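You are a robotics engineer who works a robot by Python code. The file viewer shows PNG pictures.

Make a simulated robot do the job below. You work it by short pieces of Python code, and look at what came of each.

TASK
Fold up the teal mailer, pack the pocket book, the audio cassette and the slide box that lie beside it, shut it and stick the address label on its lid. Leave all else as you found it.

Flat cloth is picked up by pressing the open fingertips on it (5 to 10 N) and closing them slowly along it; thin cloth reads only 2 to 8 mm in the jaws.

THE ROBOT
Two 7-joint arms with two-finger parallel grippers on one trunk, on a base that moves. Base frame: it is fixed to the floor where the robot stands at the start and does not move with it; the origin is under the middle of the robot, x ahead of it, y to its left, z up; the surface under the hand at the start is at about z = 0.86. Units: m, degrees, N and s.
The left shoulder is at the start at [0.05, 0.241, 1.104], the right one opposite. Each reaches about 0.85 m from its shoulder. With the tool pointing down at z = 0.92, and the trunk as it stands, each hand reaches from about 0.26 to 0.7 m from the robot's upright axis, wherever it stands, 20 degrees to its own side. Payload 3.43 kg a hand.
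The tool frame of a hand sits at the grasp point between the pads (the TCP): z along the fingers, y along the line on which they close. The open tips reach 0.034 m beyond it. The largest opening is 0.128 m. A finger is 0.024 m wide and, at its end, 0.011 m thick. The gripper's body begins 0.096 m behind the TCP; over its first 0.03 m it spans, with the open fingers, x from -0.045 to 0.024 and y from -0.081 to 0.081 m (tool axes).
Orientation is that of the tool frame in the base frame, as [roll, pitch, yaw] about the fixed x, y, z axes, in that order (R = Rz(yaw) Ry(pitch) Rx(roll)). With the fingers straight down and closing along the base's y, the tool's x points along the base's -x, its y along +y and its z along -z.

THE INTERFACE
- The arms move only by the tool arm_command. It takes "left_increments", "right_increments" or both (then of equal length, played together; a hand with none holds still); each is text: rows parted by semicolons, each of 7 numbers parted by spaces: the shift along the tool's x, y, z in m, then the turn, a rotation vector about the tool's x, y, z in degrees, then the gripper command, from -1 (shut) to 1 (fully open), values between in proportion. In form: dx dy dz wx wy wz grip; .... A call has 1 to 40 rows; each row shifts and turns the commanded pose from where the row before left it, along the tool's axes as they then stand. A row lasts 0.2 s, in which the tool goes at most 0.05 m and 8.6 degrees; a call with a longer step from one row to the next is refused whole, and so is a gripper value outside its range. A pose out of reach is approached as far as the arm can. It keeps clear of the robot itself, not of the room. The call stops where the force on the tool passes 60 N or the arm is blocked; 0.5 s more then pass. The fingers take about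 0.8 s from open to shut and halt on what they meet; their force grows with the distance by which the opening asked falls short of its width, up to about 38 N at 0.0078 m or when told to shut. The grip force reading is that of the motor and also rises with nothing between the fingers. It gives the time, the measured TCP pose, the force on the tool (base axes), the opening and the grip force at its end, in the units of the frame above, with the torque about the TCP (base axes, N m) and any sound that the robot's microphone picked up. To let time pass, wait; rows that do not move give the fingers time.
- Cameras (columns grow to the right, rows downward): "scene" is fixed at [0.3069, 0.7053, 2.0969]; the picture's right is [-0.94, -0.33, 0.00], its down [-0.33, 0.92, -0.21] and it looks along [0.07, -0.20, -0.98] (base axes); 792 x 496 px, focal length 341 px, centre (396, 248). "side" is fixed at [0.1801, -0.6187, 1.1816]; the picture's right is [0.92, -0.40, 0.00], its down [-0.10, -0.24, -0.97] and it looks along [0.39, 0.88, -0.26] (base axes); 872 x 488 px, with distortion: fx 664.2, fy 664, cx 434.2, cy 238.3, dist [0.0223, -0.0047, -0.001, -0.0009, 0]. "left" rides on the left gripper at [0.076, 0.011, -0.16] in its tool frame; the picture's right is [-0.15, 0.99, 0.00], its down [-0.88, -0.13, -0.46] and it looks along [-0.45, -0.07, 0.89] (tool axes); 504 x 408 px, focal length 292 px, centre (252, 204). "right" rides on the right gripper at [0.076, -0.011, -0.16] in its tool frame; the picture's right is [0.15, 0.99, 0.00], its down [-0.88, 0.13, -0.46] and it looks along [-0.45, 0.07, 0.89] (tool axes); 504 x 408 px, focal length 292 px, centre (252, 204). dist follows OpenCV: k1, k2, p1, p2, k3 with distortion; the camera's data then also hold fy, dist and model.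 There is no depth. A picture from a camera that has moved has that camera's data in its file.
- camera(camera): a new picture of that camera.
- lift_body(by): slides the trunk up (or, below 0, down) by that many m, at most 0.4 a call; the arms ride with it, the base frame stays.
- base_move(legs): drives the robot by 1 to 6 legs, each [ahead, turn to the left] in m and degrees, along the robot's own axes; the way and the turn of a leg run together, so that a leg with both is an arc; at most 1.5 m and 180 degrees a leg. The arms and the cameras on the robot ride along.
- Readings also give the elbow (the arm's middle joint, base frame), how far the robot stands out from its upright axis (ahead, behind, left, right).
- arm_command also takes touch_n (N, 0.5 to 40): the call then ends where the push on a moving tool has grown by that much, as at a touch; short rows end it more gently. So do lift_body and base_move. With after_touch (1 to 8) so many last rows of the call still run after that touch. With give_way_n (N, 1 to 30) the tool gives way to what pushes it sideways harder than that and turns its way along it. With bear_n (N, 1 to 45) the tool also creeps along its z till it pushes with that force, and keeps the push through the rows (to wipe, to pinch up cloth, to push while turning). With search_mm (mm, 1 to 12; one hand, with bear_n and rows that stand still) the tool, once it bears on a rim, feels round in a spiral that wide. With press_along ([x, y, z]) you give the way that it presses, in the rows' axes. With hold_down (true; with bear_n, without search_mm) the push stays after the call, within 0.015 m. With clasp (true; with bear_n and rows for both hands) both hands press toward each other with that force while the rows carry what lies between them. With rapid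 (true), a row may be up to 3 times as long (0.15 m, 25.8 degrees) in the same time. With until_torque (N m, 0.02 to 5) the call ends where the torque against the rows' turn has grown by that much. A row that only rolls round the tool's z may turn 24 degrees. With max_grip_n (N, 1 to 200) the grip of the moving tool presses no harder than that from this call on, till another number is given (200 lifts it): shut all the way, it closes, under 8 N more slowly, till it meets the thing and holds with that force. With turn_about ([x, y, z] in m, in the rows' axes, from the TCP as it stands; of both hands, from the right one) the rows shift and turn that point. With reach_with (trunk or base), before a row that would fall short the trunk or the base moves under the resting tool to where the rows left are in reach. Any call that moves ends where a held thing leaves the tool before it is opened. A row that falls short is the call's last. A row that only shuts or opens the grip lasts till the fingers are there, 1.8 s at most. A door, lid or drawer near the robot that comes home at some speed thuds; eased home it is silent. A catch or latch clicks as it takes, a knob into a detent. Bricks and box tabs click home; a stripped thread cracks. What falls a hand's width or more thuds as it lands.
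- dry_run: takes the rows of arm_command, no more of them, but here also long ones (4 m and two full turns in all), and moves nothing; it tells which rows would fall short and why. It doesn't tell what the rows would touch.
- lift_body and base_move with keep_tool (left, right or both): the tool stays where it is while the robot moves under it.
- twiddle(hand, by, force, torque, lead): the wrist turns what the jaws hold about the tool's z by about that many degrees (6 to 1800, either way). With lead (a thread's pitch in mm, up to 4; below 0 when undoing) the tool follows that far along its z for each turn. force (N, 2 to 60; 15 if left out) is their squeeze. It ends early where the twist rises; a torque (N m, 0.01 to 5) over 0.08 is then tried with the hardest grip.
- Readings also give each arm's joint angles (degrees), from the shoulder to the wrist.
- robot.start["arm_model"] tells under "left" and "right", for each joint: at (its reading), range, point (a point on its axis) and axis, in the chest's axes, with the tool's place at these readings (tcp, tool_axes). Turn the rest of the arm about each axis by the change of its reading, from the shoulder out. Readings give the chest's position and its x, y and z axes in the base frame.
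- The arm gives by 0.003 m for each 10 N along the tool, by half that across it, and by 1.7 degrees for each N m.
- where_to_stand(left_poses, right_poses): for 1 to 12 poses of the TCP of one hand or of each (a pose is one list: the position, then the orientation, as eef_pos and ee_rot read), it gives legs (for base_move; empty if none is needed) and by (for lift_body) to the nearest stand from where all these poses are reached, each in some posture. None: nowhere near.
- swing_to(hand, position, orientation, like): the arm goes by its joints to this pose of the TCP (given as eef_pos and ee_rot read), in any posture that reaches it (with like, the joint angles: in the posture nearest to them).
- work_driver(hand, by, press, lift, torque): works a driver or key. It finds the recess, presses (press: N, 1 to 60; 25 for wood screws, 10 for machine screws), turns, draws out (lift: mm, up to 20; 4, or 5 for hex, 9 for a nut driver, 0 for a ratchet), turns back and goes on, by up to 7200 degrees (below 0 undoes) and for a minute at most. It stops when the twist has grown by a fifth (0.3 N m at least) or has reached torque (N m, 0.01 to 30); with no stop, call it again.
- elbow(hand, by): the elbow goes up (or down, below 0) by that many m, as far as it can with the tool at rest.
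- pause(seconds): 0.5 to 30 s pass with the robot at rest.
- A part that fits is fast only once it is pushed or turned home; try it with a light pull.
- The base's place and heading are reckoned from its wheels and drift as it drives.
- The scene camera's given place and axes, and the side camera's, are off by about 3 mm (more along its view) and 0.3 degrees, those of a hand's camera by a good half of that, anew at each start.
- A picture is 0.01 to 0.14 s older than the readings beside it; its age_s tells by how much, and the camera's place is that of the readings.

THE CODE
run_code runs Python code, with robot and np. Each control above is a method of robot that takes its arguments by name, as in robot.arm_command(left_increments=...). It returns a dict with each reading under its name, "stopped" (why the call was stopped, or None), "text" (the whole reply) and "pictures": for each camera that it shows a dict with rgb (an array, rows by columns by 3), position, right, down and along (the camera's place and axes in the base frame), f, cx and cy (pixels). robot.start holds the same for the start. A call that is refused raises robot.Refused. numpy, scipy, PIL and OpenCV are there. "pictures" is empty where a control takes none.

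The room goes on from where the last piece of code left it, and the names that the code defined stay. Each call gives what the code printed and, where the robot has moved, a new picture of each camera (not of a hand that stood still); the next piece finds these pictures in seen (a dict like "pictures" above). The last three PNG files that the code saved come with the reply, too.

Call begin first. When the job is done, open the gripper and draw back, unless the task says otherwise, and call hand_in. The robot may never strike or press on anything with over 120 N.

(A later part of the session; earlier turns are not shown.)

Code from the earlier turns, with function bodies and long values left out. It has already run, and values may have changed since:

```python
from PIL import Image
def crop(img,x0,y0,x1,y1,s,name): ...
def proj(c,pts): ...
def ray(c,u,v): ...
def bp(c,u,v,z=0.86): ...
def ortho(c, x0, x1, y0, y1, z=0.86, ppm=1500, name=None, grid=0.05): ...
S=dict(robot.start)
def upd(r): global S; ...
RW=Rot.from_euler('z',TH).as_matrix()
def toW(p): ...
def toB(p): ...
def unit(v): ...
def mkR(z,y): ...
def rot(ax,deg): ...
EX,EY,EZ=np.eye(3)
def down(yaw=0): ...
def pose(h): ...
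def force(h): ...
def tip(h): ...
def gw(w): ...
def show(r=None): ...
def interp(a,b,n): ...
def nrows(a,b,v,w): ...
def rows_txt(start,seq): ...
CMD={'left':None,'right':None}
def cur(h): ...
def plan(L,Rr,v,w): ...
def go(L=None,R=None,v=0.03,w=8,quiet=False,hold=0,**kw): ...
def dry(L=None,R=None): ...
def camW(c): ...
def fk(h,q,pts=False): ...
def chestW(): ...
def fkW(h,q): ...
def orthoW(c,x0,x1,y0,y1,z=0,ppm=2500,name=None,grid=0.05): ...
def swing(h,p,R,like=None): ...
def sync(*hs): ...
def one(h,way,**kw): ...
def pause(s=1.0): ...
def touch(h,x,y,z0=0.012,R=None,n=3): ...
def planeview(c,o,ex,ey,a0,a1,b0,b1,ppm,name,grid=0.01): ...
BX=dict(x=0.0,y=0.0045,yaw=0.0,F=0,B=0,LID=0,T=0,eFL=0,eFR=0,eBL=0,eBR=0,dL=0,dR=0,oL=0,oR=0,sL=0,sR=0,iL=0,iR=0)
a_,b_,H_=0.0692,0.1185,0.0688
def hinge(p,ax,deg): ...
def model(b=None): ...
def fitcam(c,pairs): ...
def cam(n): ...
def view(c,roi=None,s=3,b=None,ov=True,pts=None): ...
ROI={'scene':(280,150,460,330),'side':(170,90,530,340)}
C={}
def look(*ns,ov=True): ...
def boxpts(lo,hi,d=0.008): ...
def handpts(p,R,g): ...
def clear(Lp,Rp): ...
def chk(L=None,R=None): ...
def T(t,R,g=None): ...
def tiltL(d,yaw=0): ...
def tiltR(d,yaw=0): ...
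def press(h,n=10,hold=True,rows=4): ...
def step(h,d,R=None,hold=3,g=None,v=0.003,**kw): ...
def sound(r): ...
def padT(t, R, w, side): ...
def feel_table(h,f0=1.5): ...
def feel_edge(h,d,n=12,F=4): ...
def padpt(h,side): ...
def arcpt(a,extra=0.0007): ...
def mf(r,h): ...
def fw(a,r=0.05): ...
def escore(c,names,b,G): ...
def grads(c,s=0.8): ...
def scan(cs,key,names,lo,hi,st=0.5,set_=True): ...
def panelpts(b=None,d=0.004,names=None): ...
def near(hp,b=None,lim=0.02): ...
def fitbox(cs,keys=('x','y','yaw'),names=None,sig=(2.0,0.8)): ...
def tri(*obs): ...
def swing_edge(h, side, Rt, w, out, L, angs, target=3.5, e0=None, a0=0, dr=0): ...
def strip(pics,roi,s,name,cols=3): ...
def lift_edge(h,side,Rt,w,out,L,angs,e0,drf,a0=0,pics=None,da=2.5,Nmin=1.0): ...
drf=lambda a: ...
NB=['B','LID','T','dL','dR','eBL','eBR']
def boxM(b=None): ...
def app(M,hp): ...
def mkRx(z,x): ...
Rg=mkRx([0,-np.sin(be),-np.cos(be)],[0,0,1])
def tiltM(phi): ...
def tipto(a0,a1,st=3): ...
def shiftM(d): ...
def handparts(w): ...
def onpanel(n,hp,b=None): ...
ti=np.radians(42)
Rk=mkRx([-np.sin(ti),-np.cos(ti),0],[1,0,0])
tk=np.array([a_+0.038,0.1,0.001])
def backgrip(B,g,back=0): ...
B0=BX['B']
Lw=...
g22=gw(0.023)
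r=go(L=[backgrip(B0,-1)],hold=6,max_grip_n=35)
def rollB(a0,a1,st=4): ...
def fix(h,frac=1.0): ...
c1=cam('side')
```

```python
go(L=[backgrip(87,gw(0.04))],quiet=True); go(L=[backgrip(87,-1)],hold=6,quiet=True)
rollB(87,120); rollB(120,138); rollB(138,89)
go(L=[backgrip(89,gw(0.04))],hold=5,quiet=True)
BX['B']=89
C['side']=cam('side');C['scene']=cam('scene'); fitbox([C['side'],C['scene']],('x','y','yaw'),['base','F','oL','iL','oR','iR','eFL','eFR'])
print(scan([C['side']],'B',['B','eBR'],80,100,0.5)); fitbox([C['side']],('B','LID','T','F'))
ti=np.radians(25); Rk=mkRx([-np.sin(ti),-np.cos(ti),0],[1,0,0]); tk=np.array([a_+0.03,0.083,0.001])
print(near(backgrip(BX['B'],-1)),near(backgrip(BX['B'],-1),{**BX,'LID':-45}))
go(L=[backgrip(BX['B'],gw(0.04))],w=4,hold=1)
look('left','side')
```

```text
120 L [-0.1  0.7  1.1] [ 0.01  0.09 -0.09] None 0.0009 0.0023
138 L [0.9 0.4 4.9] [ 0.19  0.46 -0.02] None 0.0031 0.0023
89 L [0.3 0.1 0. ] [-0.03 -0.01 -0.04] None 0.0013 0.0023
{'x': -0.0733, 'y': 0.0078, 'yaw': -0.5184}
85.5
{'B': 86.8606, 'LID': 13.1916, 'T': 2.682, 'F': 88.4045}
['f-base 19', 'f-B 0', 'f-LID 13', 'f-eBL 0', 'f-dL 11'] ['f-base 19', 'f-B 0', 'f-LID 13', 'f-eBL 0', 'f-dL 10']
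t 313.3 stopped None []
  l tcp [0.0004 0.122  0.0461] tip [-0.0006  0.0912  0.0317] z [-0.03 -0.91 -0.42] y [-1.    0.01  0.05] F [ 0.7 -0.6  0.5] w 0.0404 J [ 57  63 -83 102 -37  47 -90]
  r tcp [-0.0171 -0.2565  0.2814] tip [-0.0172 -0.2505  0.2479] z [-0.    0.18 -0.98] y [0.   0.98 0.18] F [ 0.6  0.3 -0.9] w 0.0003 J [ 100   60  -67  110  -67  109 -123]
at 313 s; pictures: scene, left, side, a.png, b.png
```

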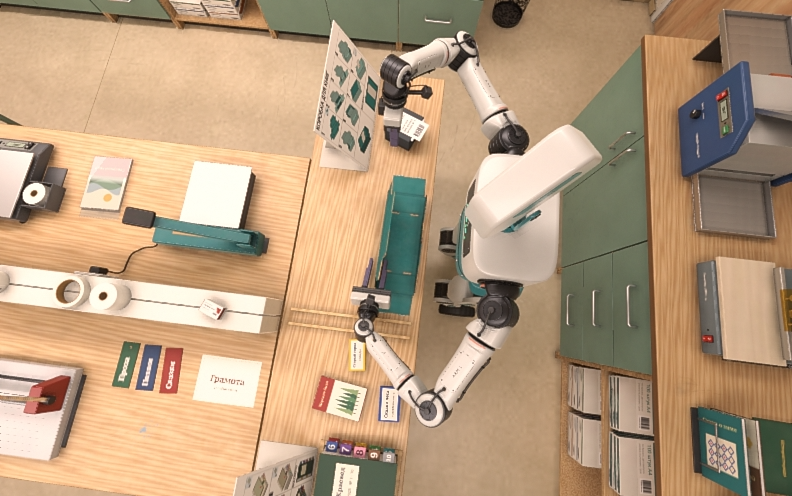

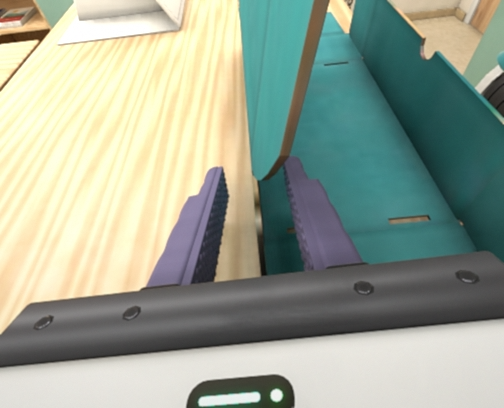

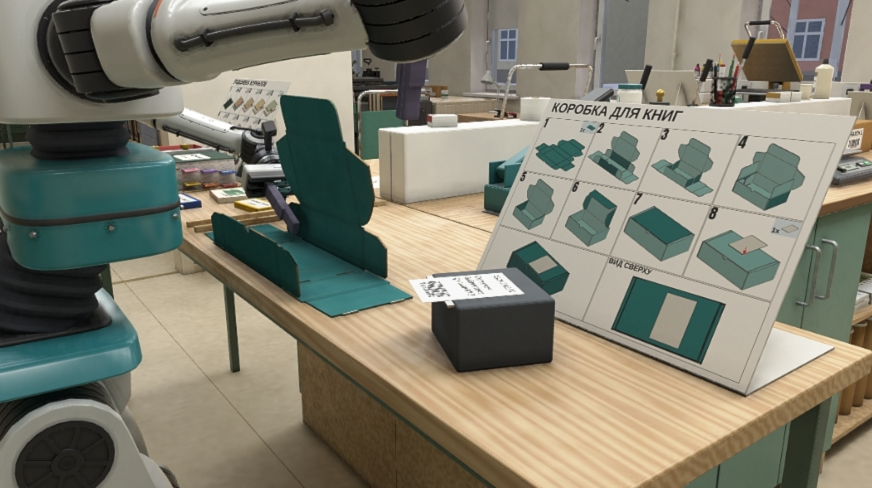

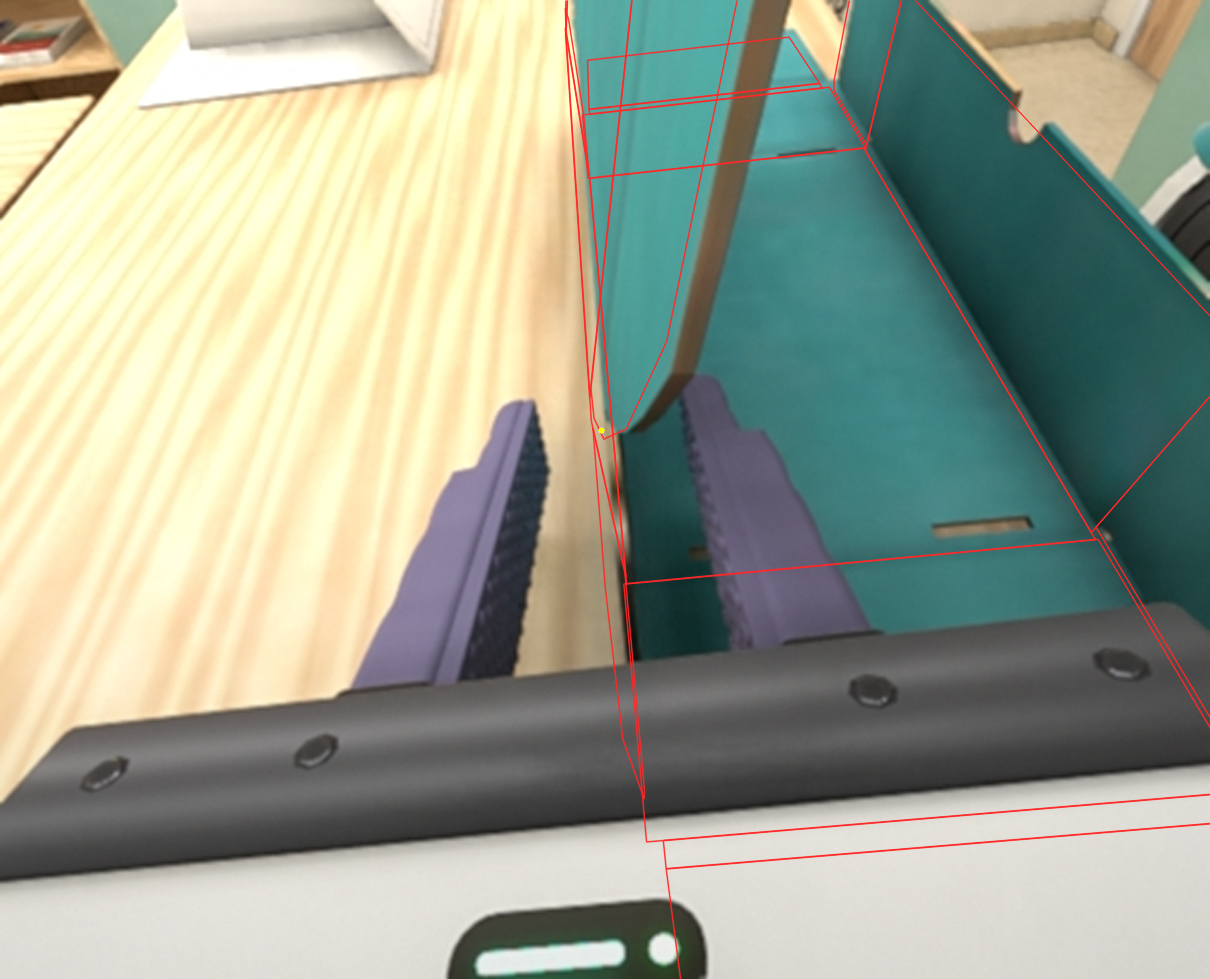

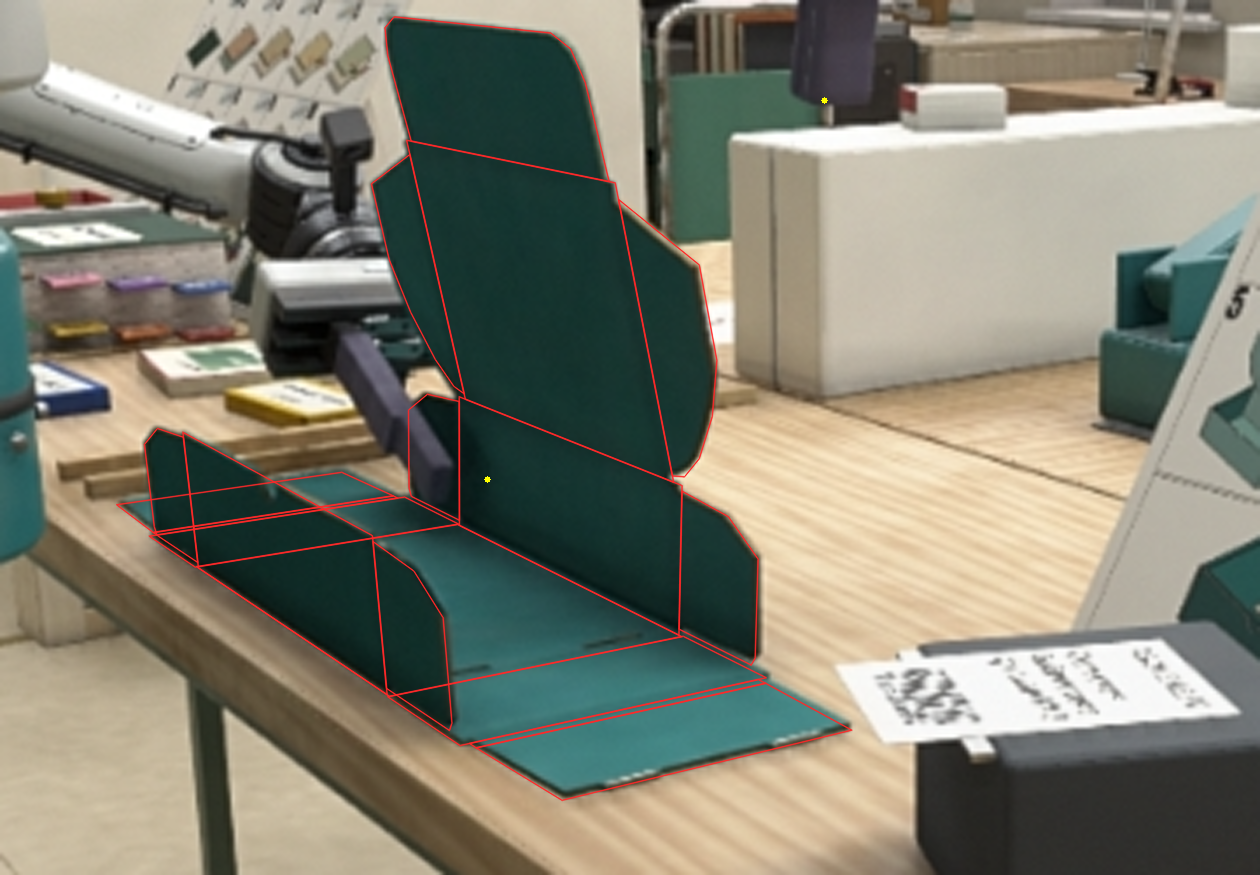

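```python
go(L=[backgrip(BX['B'],-1)],hold=6,quiet=True)
Rn=mkRx([0.35,0.75,-0.56],[-1,0,0])
def lidpush(A,off=0.0,r=0.11,y=-0.03):
    model({**BX,'LID':A}); M=model.M['LID']; nrm=M[:3,2]; pt=(M@[a_+H_+r,y,0.0025,1])[:3]
    f,_=handpts(*T([0,0,0],Rn,-1)); f=f[np.linalg.norm(f,axis=1)<0.03]; d=-(f@nrm).min()
    return T(pt+nrm*(d+off),Rn,-1)
L0=BX['LID']
for A in(L0,-10,-30,-50): print(A,near(lidpush(A),{**BX,'LID':A}),clear(cur('left'),lidpush(A)))
Rw=[T([-0.07,-0.15,0.22],tiltR(30)),lidpush(L0,0.02)]
dry(R=Rw+[lidpush(A) for A in(0,-25,-50)])
go(R=Rw,quiet=True)
for A in(L0-3,0,-6,-12,-18,-24):
    r=go(R=[lidpush(A)],v=0.008,hold=4,quiet=True); print(A,mf(r,'right'),mf(r,'left'),sound(r))
    if np.linalg.norm(mf(r,'right'))>3.2: break
BX['LID']=A; C['side']=cam('side'); fitbox([C['side']],('LID','T'),['LID','T','dR','dL'])
look('side')
```

```text
13.1916 ['f-LID 2', 'f-T 8'] 0.168
-10 ['f-LID 2', 'f-T 13'] 0.169
-30 ['f-LID 2', 'f-T 16'] 0.164
-50 ['f-LID 2', 'f-T 18'] 0.157
right hand would fall short: row 2 (row 2: joint 4 at its end (1 is at the shoulder); short by 0.037 m and 9.0 degrees; another posture of the arm reaches the last pose; with reach_with the robot looks for a place from which the rows are in reach)
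10.1916 [-0.2 -0.3  0.1] [-0.1  0.1 -0.1] 
0 [-0.9  0.3  0. ] [ 0.6 -0.2 -0.2] 
-6 [-1.3 -0.2 -0. ] [ 0.9 -0.1 -0.1] 
-12 [-1.2 -0.3  0.2] [0.8 0.6 0.1] 
-18 [-0.7 -0.1  1.4] [ 0.8  0.6 -0.1] 
-24 [-1.1  0.4  2. ] [ 0.9 -0.  -0.3] 
{'LID': -20.0894, 'T': 0.8716}
at 326 s; pictures: scene, right, left, side, a.png
```

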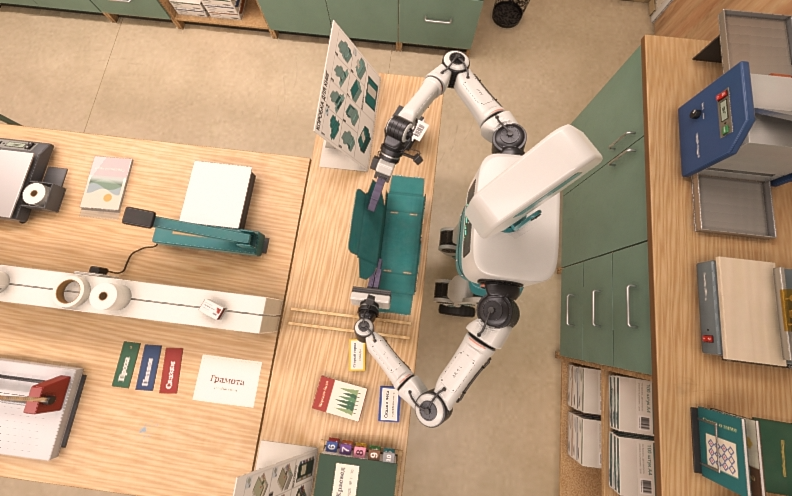

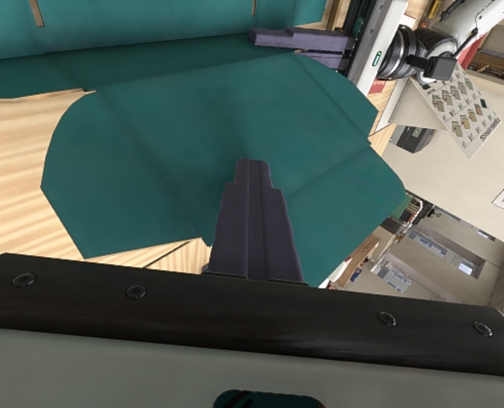

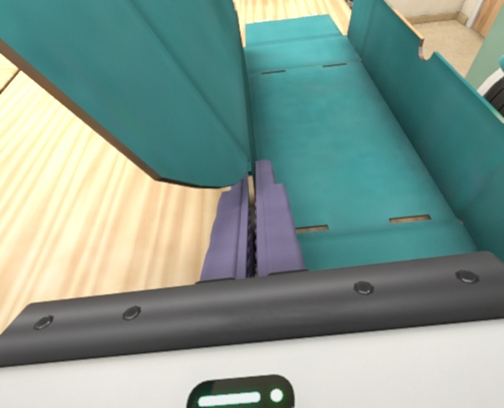

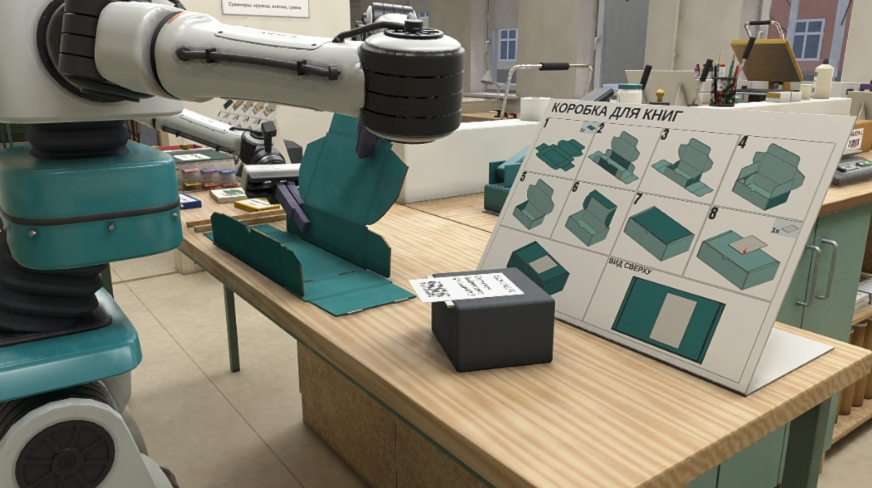

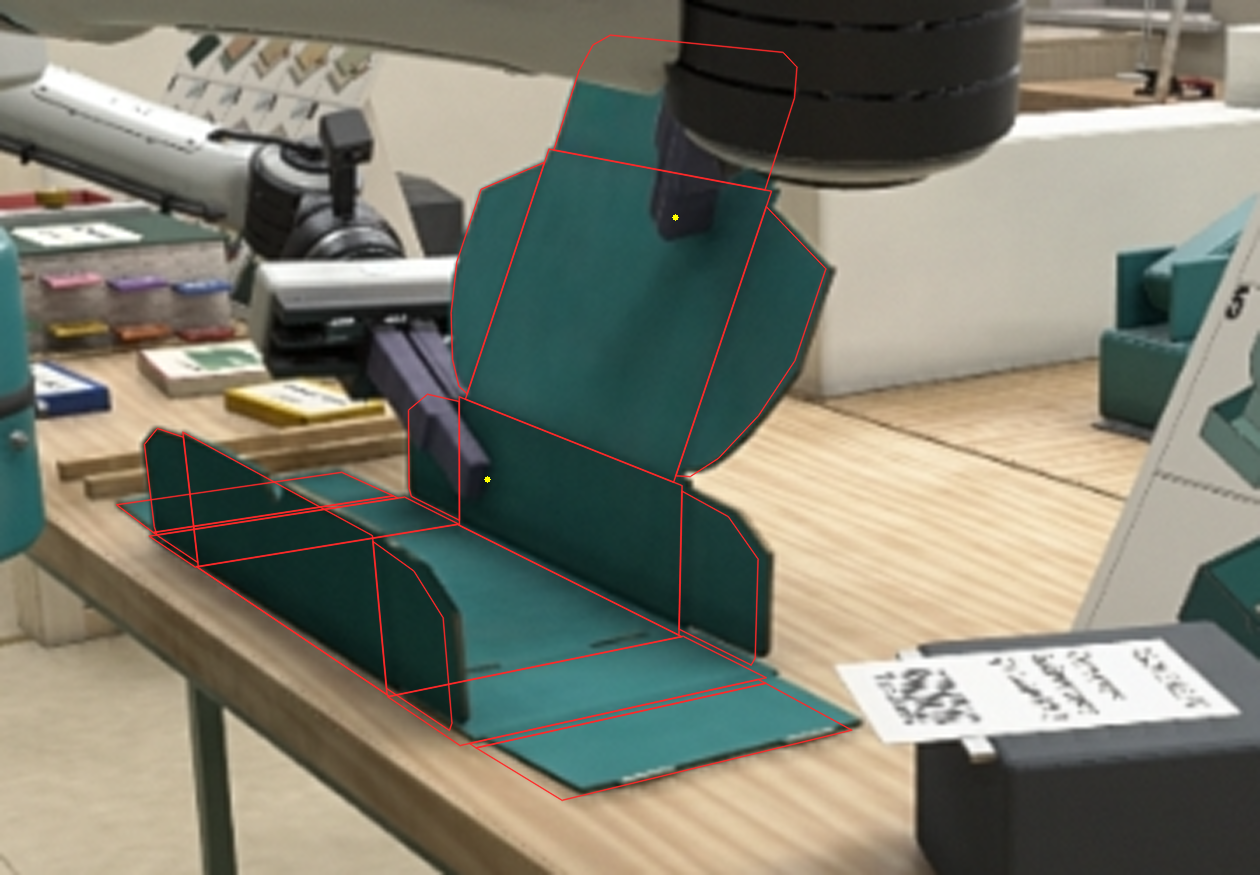

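```python
for A in(-30,-36,-42):
    r=go(R=[lidpush(A)],v=0.008,hold=4,quiet=True); f=mf(r,'right'); model({**BX,'LID':A}); P_=f@model.M['LID'][:3,2]; print(A,f,round(P_,1),mf(r,'left'),sound(r))
    if P_>3.0: break
BX['LID']=A+4; C['side']=cam('side'); fitbox([C['side']],('LID','T'),['LID','T','dR','dL'])
go(R=[lidpush(-20),lidpush(0,0.01),T([-0.04,-0.2,0.25],tiltR(15))],v=0.015,quiet=True)
go(L=[backgrip(BX['B'],gw(0.04))],hold=5,quiet=True)
BX['LID']=-8
C['side']=cam('side');C['scene']=cam('scene'); fitbox([C['side'],C['scene']],('x','y','yaw'),['base','F','oL','iL','oR','iR','eFL','eFR'])
print(scan([C['side']],'LID',['LID','T','dR','dL'],-25,10,1)); fitbox([C['side']],('B','LID','T','F'))
look('side','right')
```

```text
-30 [-1.1 -1.2  2.6] 2.3 [1.1 0.4 0.3] 
-36 [-1.9 -0.7  1.2] 2.2 [1.7 0.4 0. ] 
-42 [-2.5  2.1  1.4] 2.8 [ 2.2 -0.8  0.2] 
{'LID': -37.9469, 'T': -7.0824}
{'x': -0.0726, 'y': 0.0075, 'yaw': -0.3057}
-16.0
{'B': 86.1802, 'LID': -15.7715, 'T': -0.7506, 'F': 88.098}
at 336 s; pictures: scene, right, left, side, a.png, b.png
```

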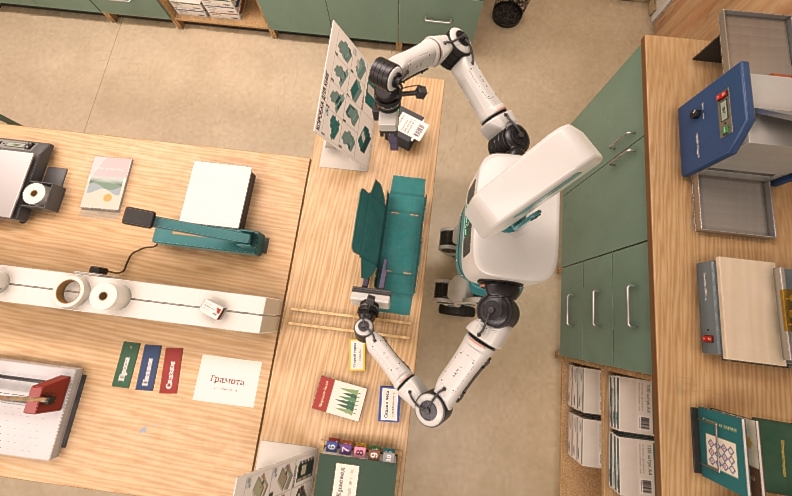

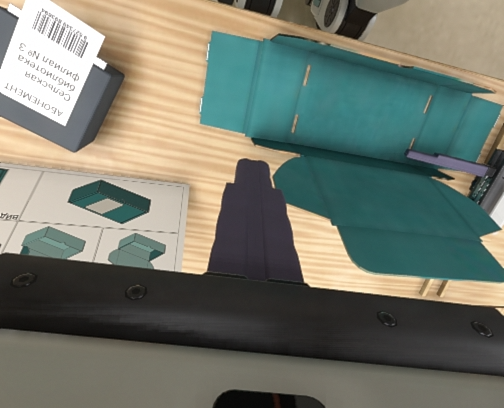

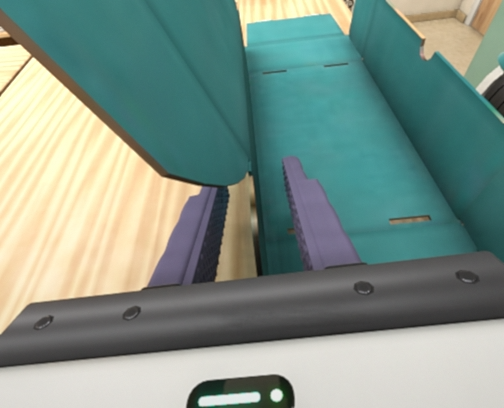

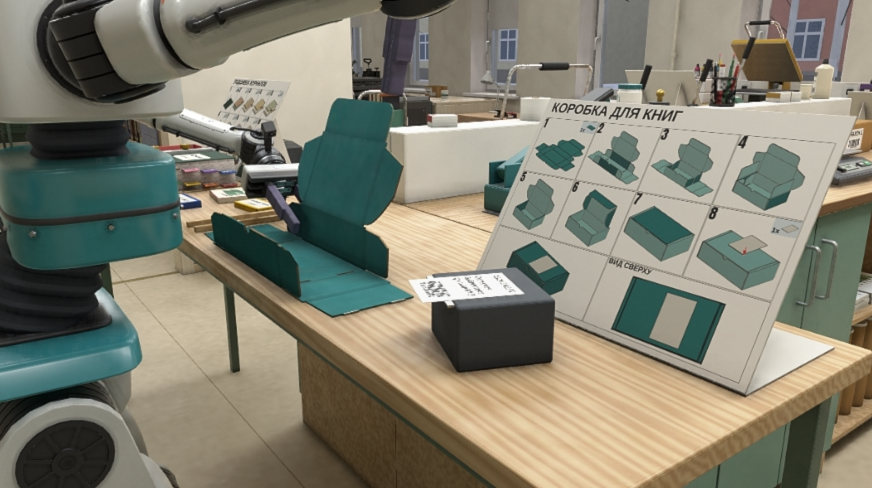

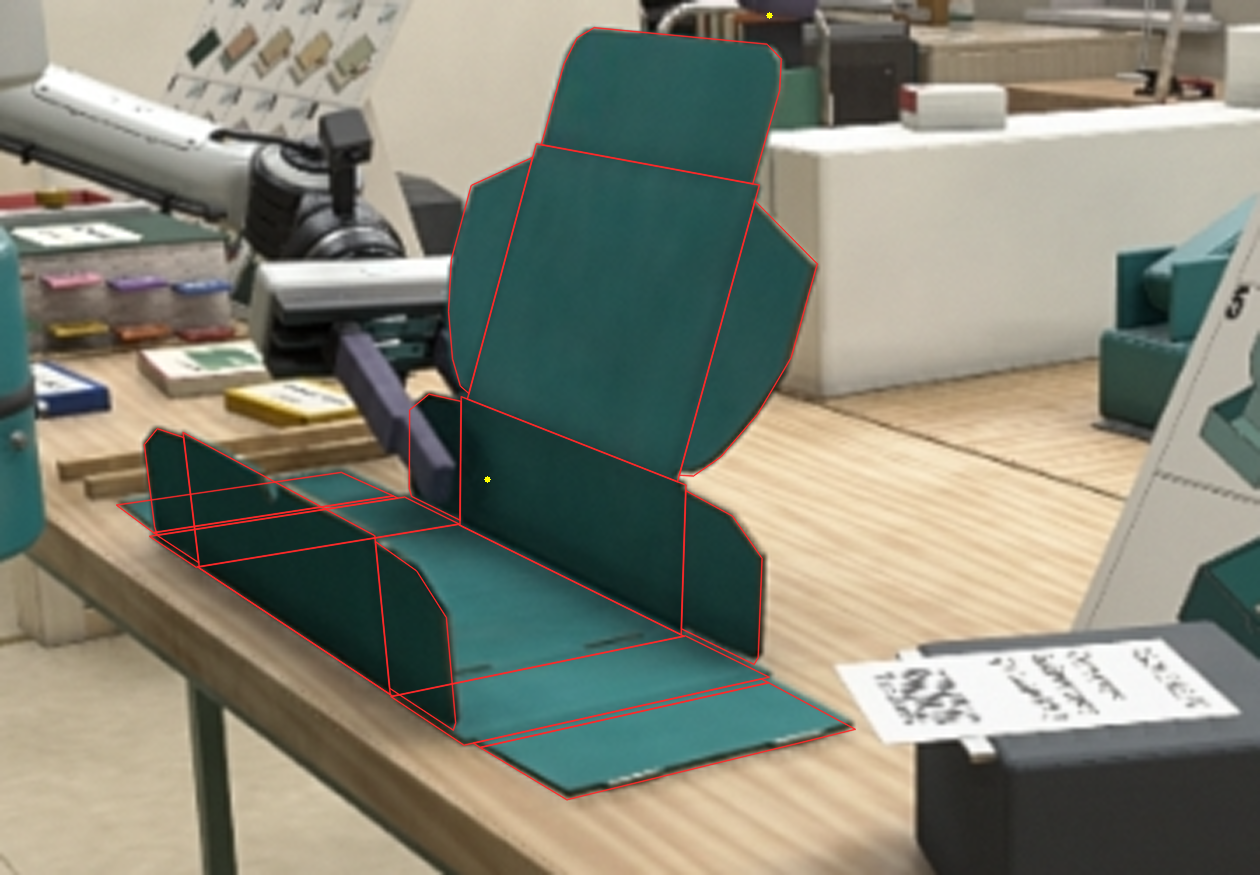

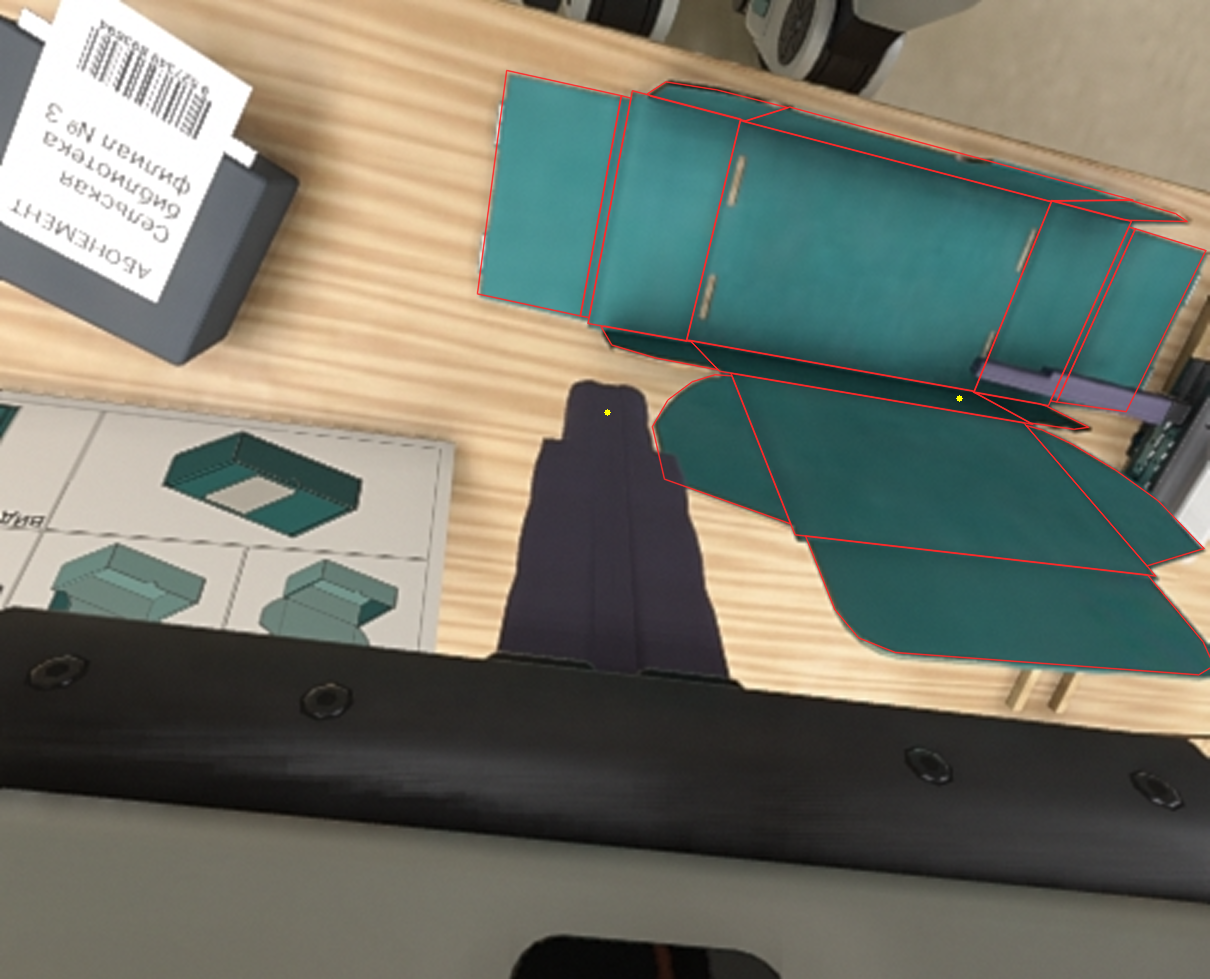

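```python
p,R,g=cur('left')
go(L=[(p-0.11*R[:,2],R),T([-0.02,0.26,0.2],tiltL(20),-1)],quiet=True)
r=upd(robot.base_move(legs=[[-0.07,0]])); print(r['stopped'],S['robot x, y, heading']); sync()
from matplotlib.path import Path as MPath
```

```text
None [-0.0166, 0.3267, 11.9]
Traceback (most recent call last):
  File "code49", line 5, in <module>
    from matplotlib.path import Path as MPath
ModuleNotFoundError: No module named 'matplotlib'
at 341 s; pictures: scene, right, left, side
```

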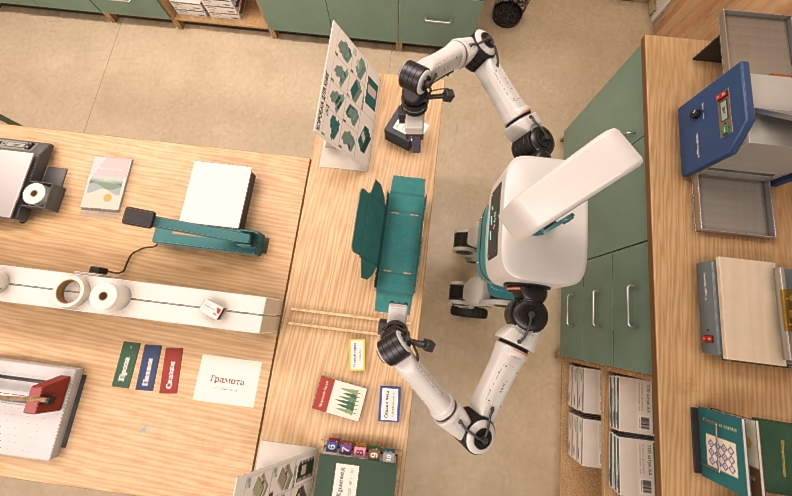

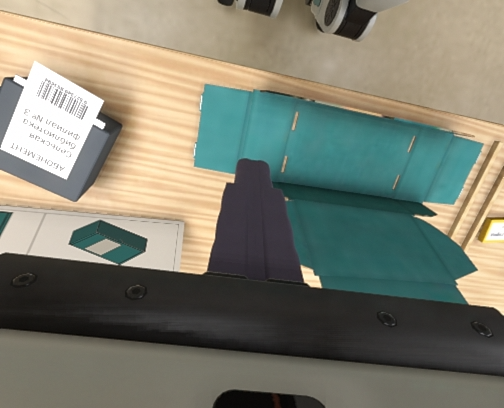

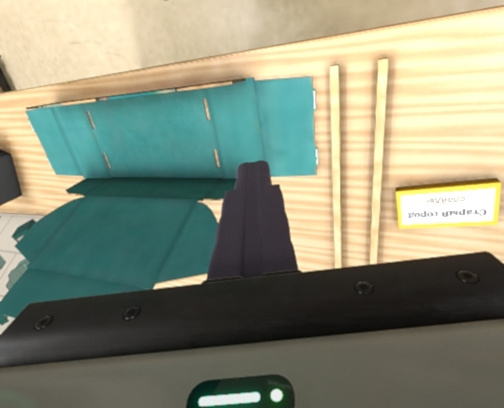

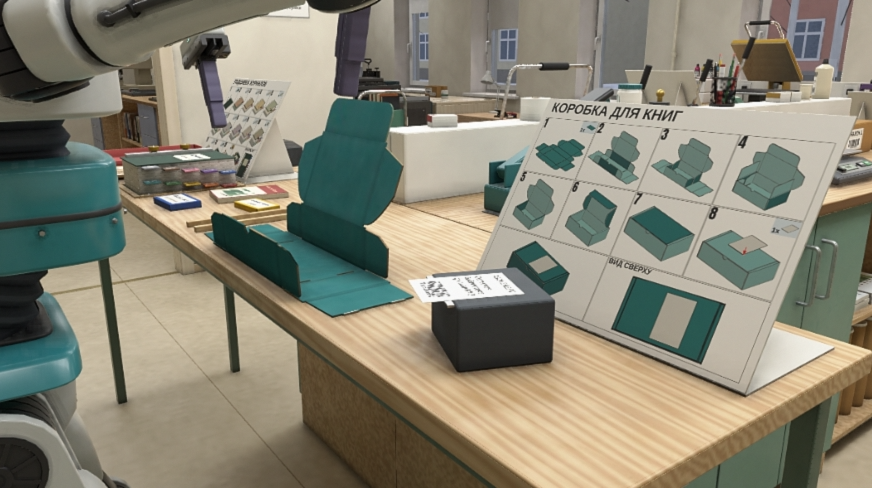

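```python
FLAT={n:P_[:,:2] for n,P_ in model({k:0 for k in BX}).items()}
def inpoly(pts,poly):
    x,y=pts[:,0],pts[:,1]; ins=np.zeros(len(pts),bool)
    for i in range(len(poly)):
        (x0,y0),(x1,y1)=poly[i],poly[(i+1)%len(poly)]
        if y0!=y1: ins^=((y0>y)!=(y1>y))&(x<(x1-x0)*(y-y0)/(y1-y0)+x0)
    return ins
HT=0.0012
def pushpose(n,b,uv,R,g=-1,side=-1,off=0.0,ref=None):
    """tip placed at panel point uv (flat coords), shifted along the panel normal (side=-1: outer face) till it just touches"""
    model(b); M=model.M[n]; nrm=M[:3,2]*side; pt=(M@[uv[0],uv[1],0.001,1])[:3]
    hp=T(pt,R,g)
    if ref is not None: hp=(hp[0]-ref*(g+1)*0.032*R[:,1],R,g)
    f,_=handpts(*hp)
    if ref is not None: f=f[((f-hp[0])@R[:,1])*ref>0]
    q=(f-M[:3,3])@M[:3,:3]; ins=inpoly(q[:,:2],FLAT[n])
    d=HT-((q[ins,2]-0.001)*side).min()
    return (hp[0]+nrm*(d+off),R,g)
def earpose(e,A,off=0.0):
    s=1 if e[2]=='L' else -1; fx=-1 if e[1]=='F' else 1
    R=tiltL(38) if s>0 else tiltR(38)
    return pushpose(e,{**BX,e:A},(fx*(a_+0.024),s*(0.116+0.043)),R,off=off)
def holdpose(y,z=0.0025,w=0.128,x=0.0,R=None):
    R=down() if R is None else R
    return app(boxM(),T([x,y,z],R,gw(w)))
for e,hy in(('eFL',-0.035),('eBL',-0.035)):
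    for A in(0,30,60,90,110,127):
        hp=earpose(e,A); print(e,A,(hp[0]+0.034*hp[1][:,2]).round(3),near(hp,{**BX,e:A},0.012),clear(hp,holdpose(hy)))
print(near(holdpose(-0.035)))
dry(L=[earpose('eFL',0,0.012)]+[earpose('eFL',A) for A in(0,60,127)]+[earpose('eBL',A) for A in(0,60,127)],R=[holdpose(-0.035,0.12),holdpose(-0.035)])
```

```text
eFL 0 [-0.156  0.167  0.025] ['f-eFL 1'] 0.122
eFL 30 [-0.134  0.169  0.025] ['f-eFL 1'] 0.115
eFL 60 [-0.112  0.158  0.026] ['f-eFL 2'] 0.099
eFL 90 [-0.099  0.134  0.026] ['f-eFL 1'] 0.074
eFL 110 [-0.097  0.122  0.026] ['f-eFL 1'] 0.062
eFL 127 [-0.099  0.11   0.026] ['f-eFL 2'] 0.051
eBL 0 [0.014 0.166 0.024] ['f-eBL 1', 'BODY-dL 8'] 0.123
eBL 30 [-0.008  0.169  0.025] ['f-eBL 1'] 0.115
eBL 60 [-0.031  0.158  0.027] ['f-eBL 1'] 0.099
eBL 90 [-0.044  0.133  0.028] ['f-eBL 1'] 0.073
eBL 110 [-0.046  0.121  0.028] ['f-eBL 1'] 0.061
eBL 127 [-0.045  0.109  0.028] ['f-eBL 1'] 0.05
['f-base 2', 'f-oR 9']
every row is in reach
at 341 s; pictures: scene, side
```

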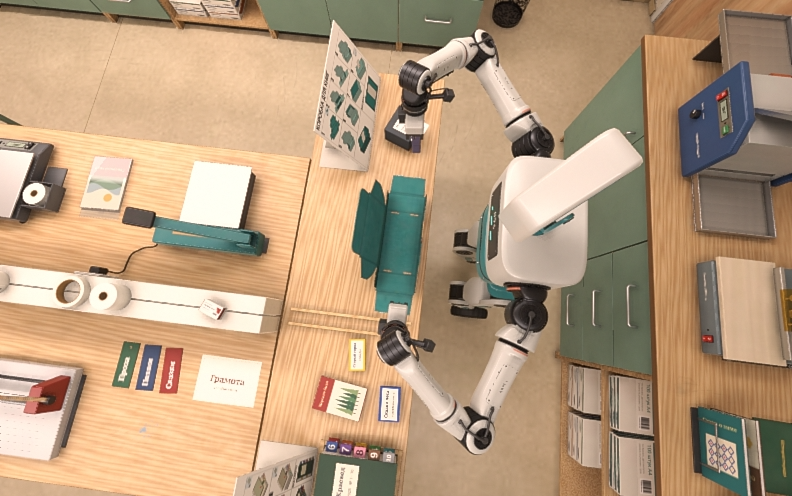

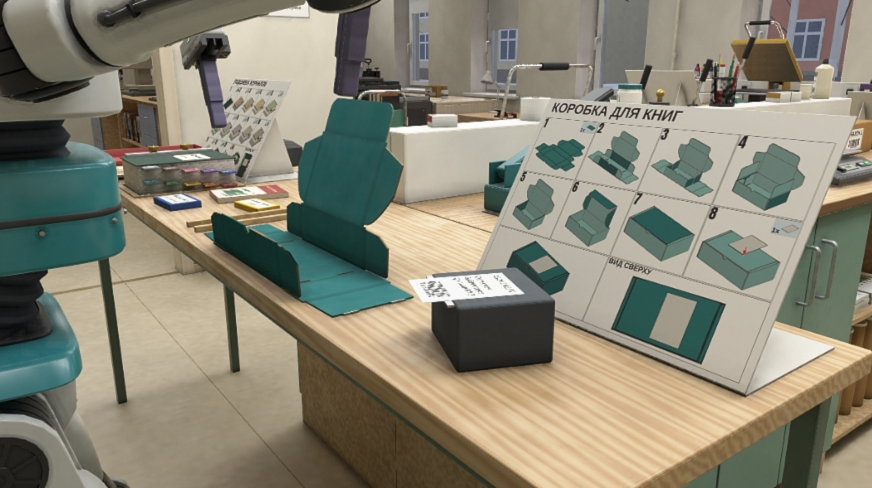

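```python
NF=['base','F','oL','iL','oR','iR','eFL','eFR']
keep=dict(BX)
for n in('left','right'):
    fitbox([cam(n)],('x','y','yaw'),['base','oL','iL','oR','iR']); BX.update(keep)
def safe(L=None,R=None,**kw):
    seq=plan(L,R,0.3,60); a={h+'_increments':rows_txt(cur(h),seq[h]) for h in seq}
    t=robot.dry_run(**a)['text']
    if 'every row' not in t: raise RuntimeError(t)
    return go(L,R,**kw)
def hold_at(h,hp,n=15,up=0.12):
    p,R,g=hp
    safe(**{h[0].upper():[(p+[0,0,up],R,g),(p+[0,0,0.012],R,g)]},quiet=True,hold=1); fix(h,0.8)
    one(h,[(p-[0,0,0.008],R,g)],v=0.003,touch_n=3,quiet=True)
    r=press(h,n)
def release(h,up=0.12):
    p,R,g=cur(h); one(h,[(p+[0,0,0.025],R)],quiet=True,hold=1); sync(h)
    one(h,[(p+[0,0,up],R)],quiet=True)
def earpose(e,A,off=0.0):
    s=1 if e[2]=='L' else -1; fx=-1 if e[1]=='F' else 1
    t=38 if fx<0 else np.interp(A,[0,60],[48,38])
    R=tiltL(t) if s>0 else tiltR(t)
    return pushpose(e,{**BX,e:A},(fx*(a_+0.024),s*(0.116+0.043)),R,off=off)
def fold_ear(e,A1,a0=0,back=70):
    h='left' if e[2]=='L' else 'right'; K=h[0].upper()
    r=safe(**{K:[earpose(e,A) for A in np.linspace(a0,A1,max(2,int((A1-a0)/8)))]},v=0.01,hold=3,quiet=True); print(e,'push',mf(r,h),r['stopped'])
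    im=[cam(h)]
    safe(**{K:[earpose(e,A) for A in np.linspace(A1,back,5)[1:]]},v=0.012,hold=1,quiet=True)
    return im
hold_at('right',holdpose(-0.035))
p0=earpose('eFL',0,0.008)
safe(L=[(p0[0]+[0,0.03,0.08],p0[1],-1),p0],hold=1,quiet=True); fix('left',0.8)
im=fold_ear('eFL',124)
Image.fromarray(view(im[0],None,2.4,b={**BX,'eFL':124})).save('c.png')
BX['eFL']=85
C['left']=cam('left'); print(scan([C['left'],cam('side')],'eFL',['eFL'],65,105,1))
look('left','side')
```

```text
{'x': -0.0683, 'y': 0.0055, 'yaw': -0.1634}
{'x': -0.0711, 'y': 0.0078, 'yaw': -0.3753}
fix right [ 0.0006  0.0001 -0.0005]
t 347.1 stopped None []
  l tcp [-0.0915  0.2727  0.232 ] tip [-0.0913  0.2612  0.2   ] z [ 0.01 -0.34 -0.94] y [ 0.    0.94 -0.34] F [0.7 1.  0. ] w 0.0 J [  84   72  -60  114  -67   98 -132]
  r tcp [-0.0739 -0.028   0.0378] tip [-0.0739 -0.028   0.0038] z [ 0.  0. -1.] y [0. 1. 0.] F [-1.5 -2.1 15.1] w 0.127 J [  89   18 -101  102  -93   79  -95]
fix left [ 0.0023 -0.0018  0.0012]
eFL push [-0.2  1.9 -0.1] None
86.0
at 355 s; pictures: scene, right, left, side, c.png, a.png, b.png
```

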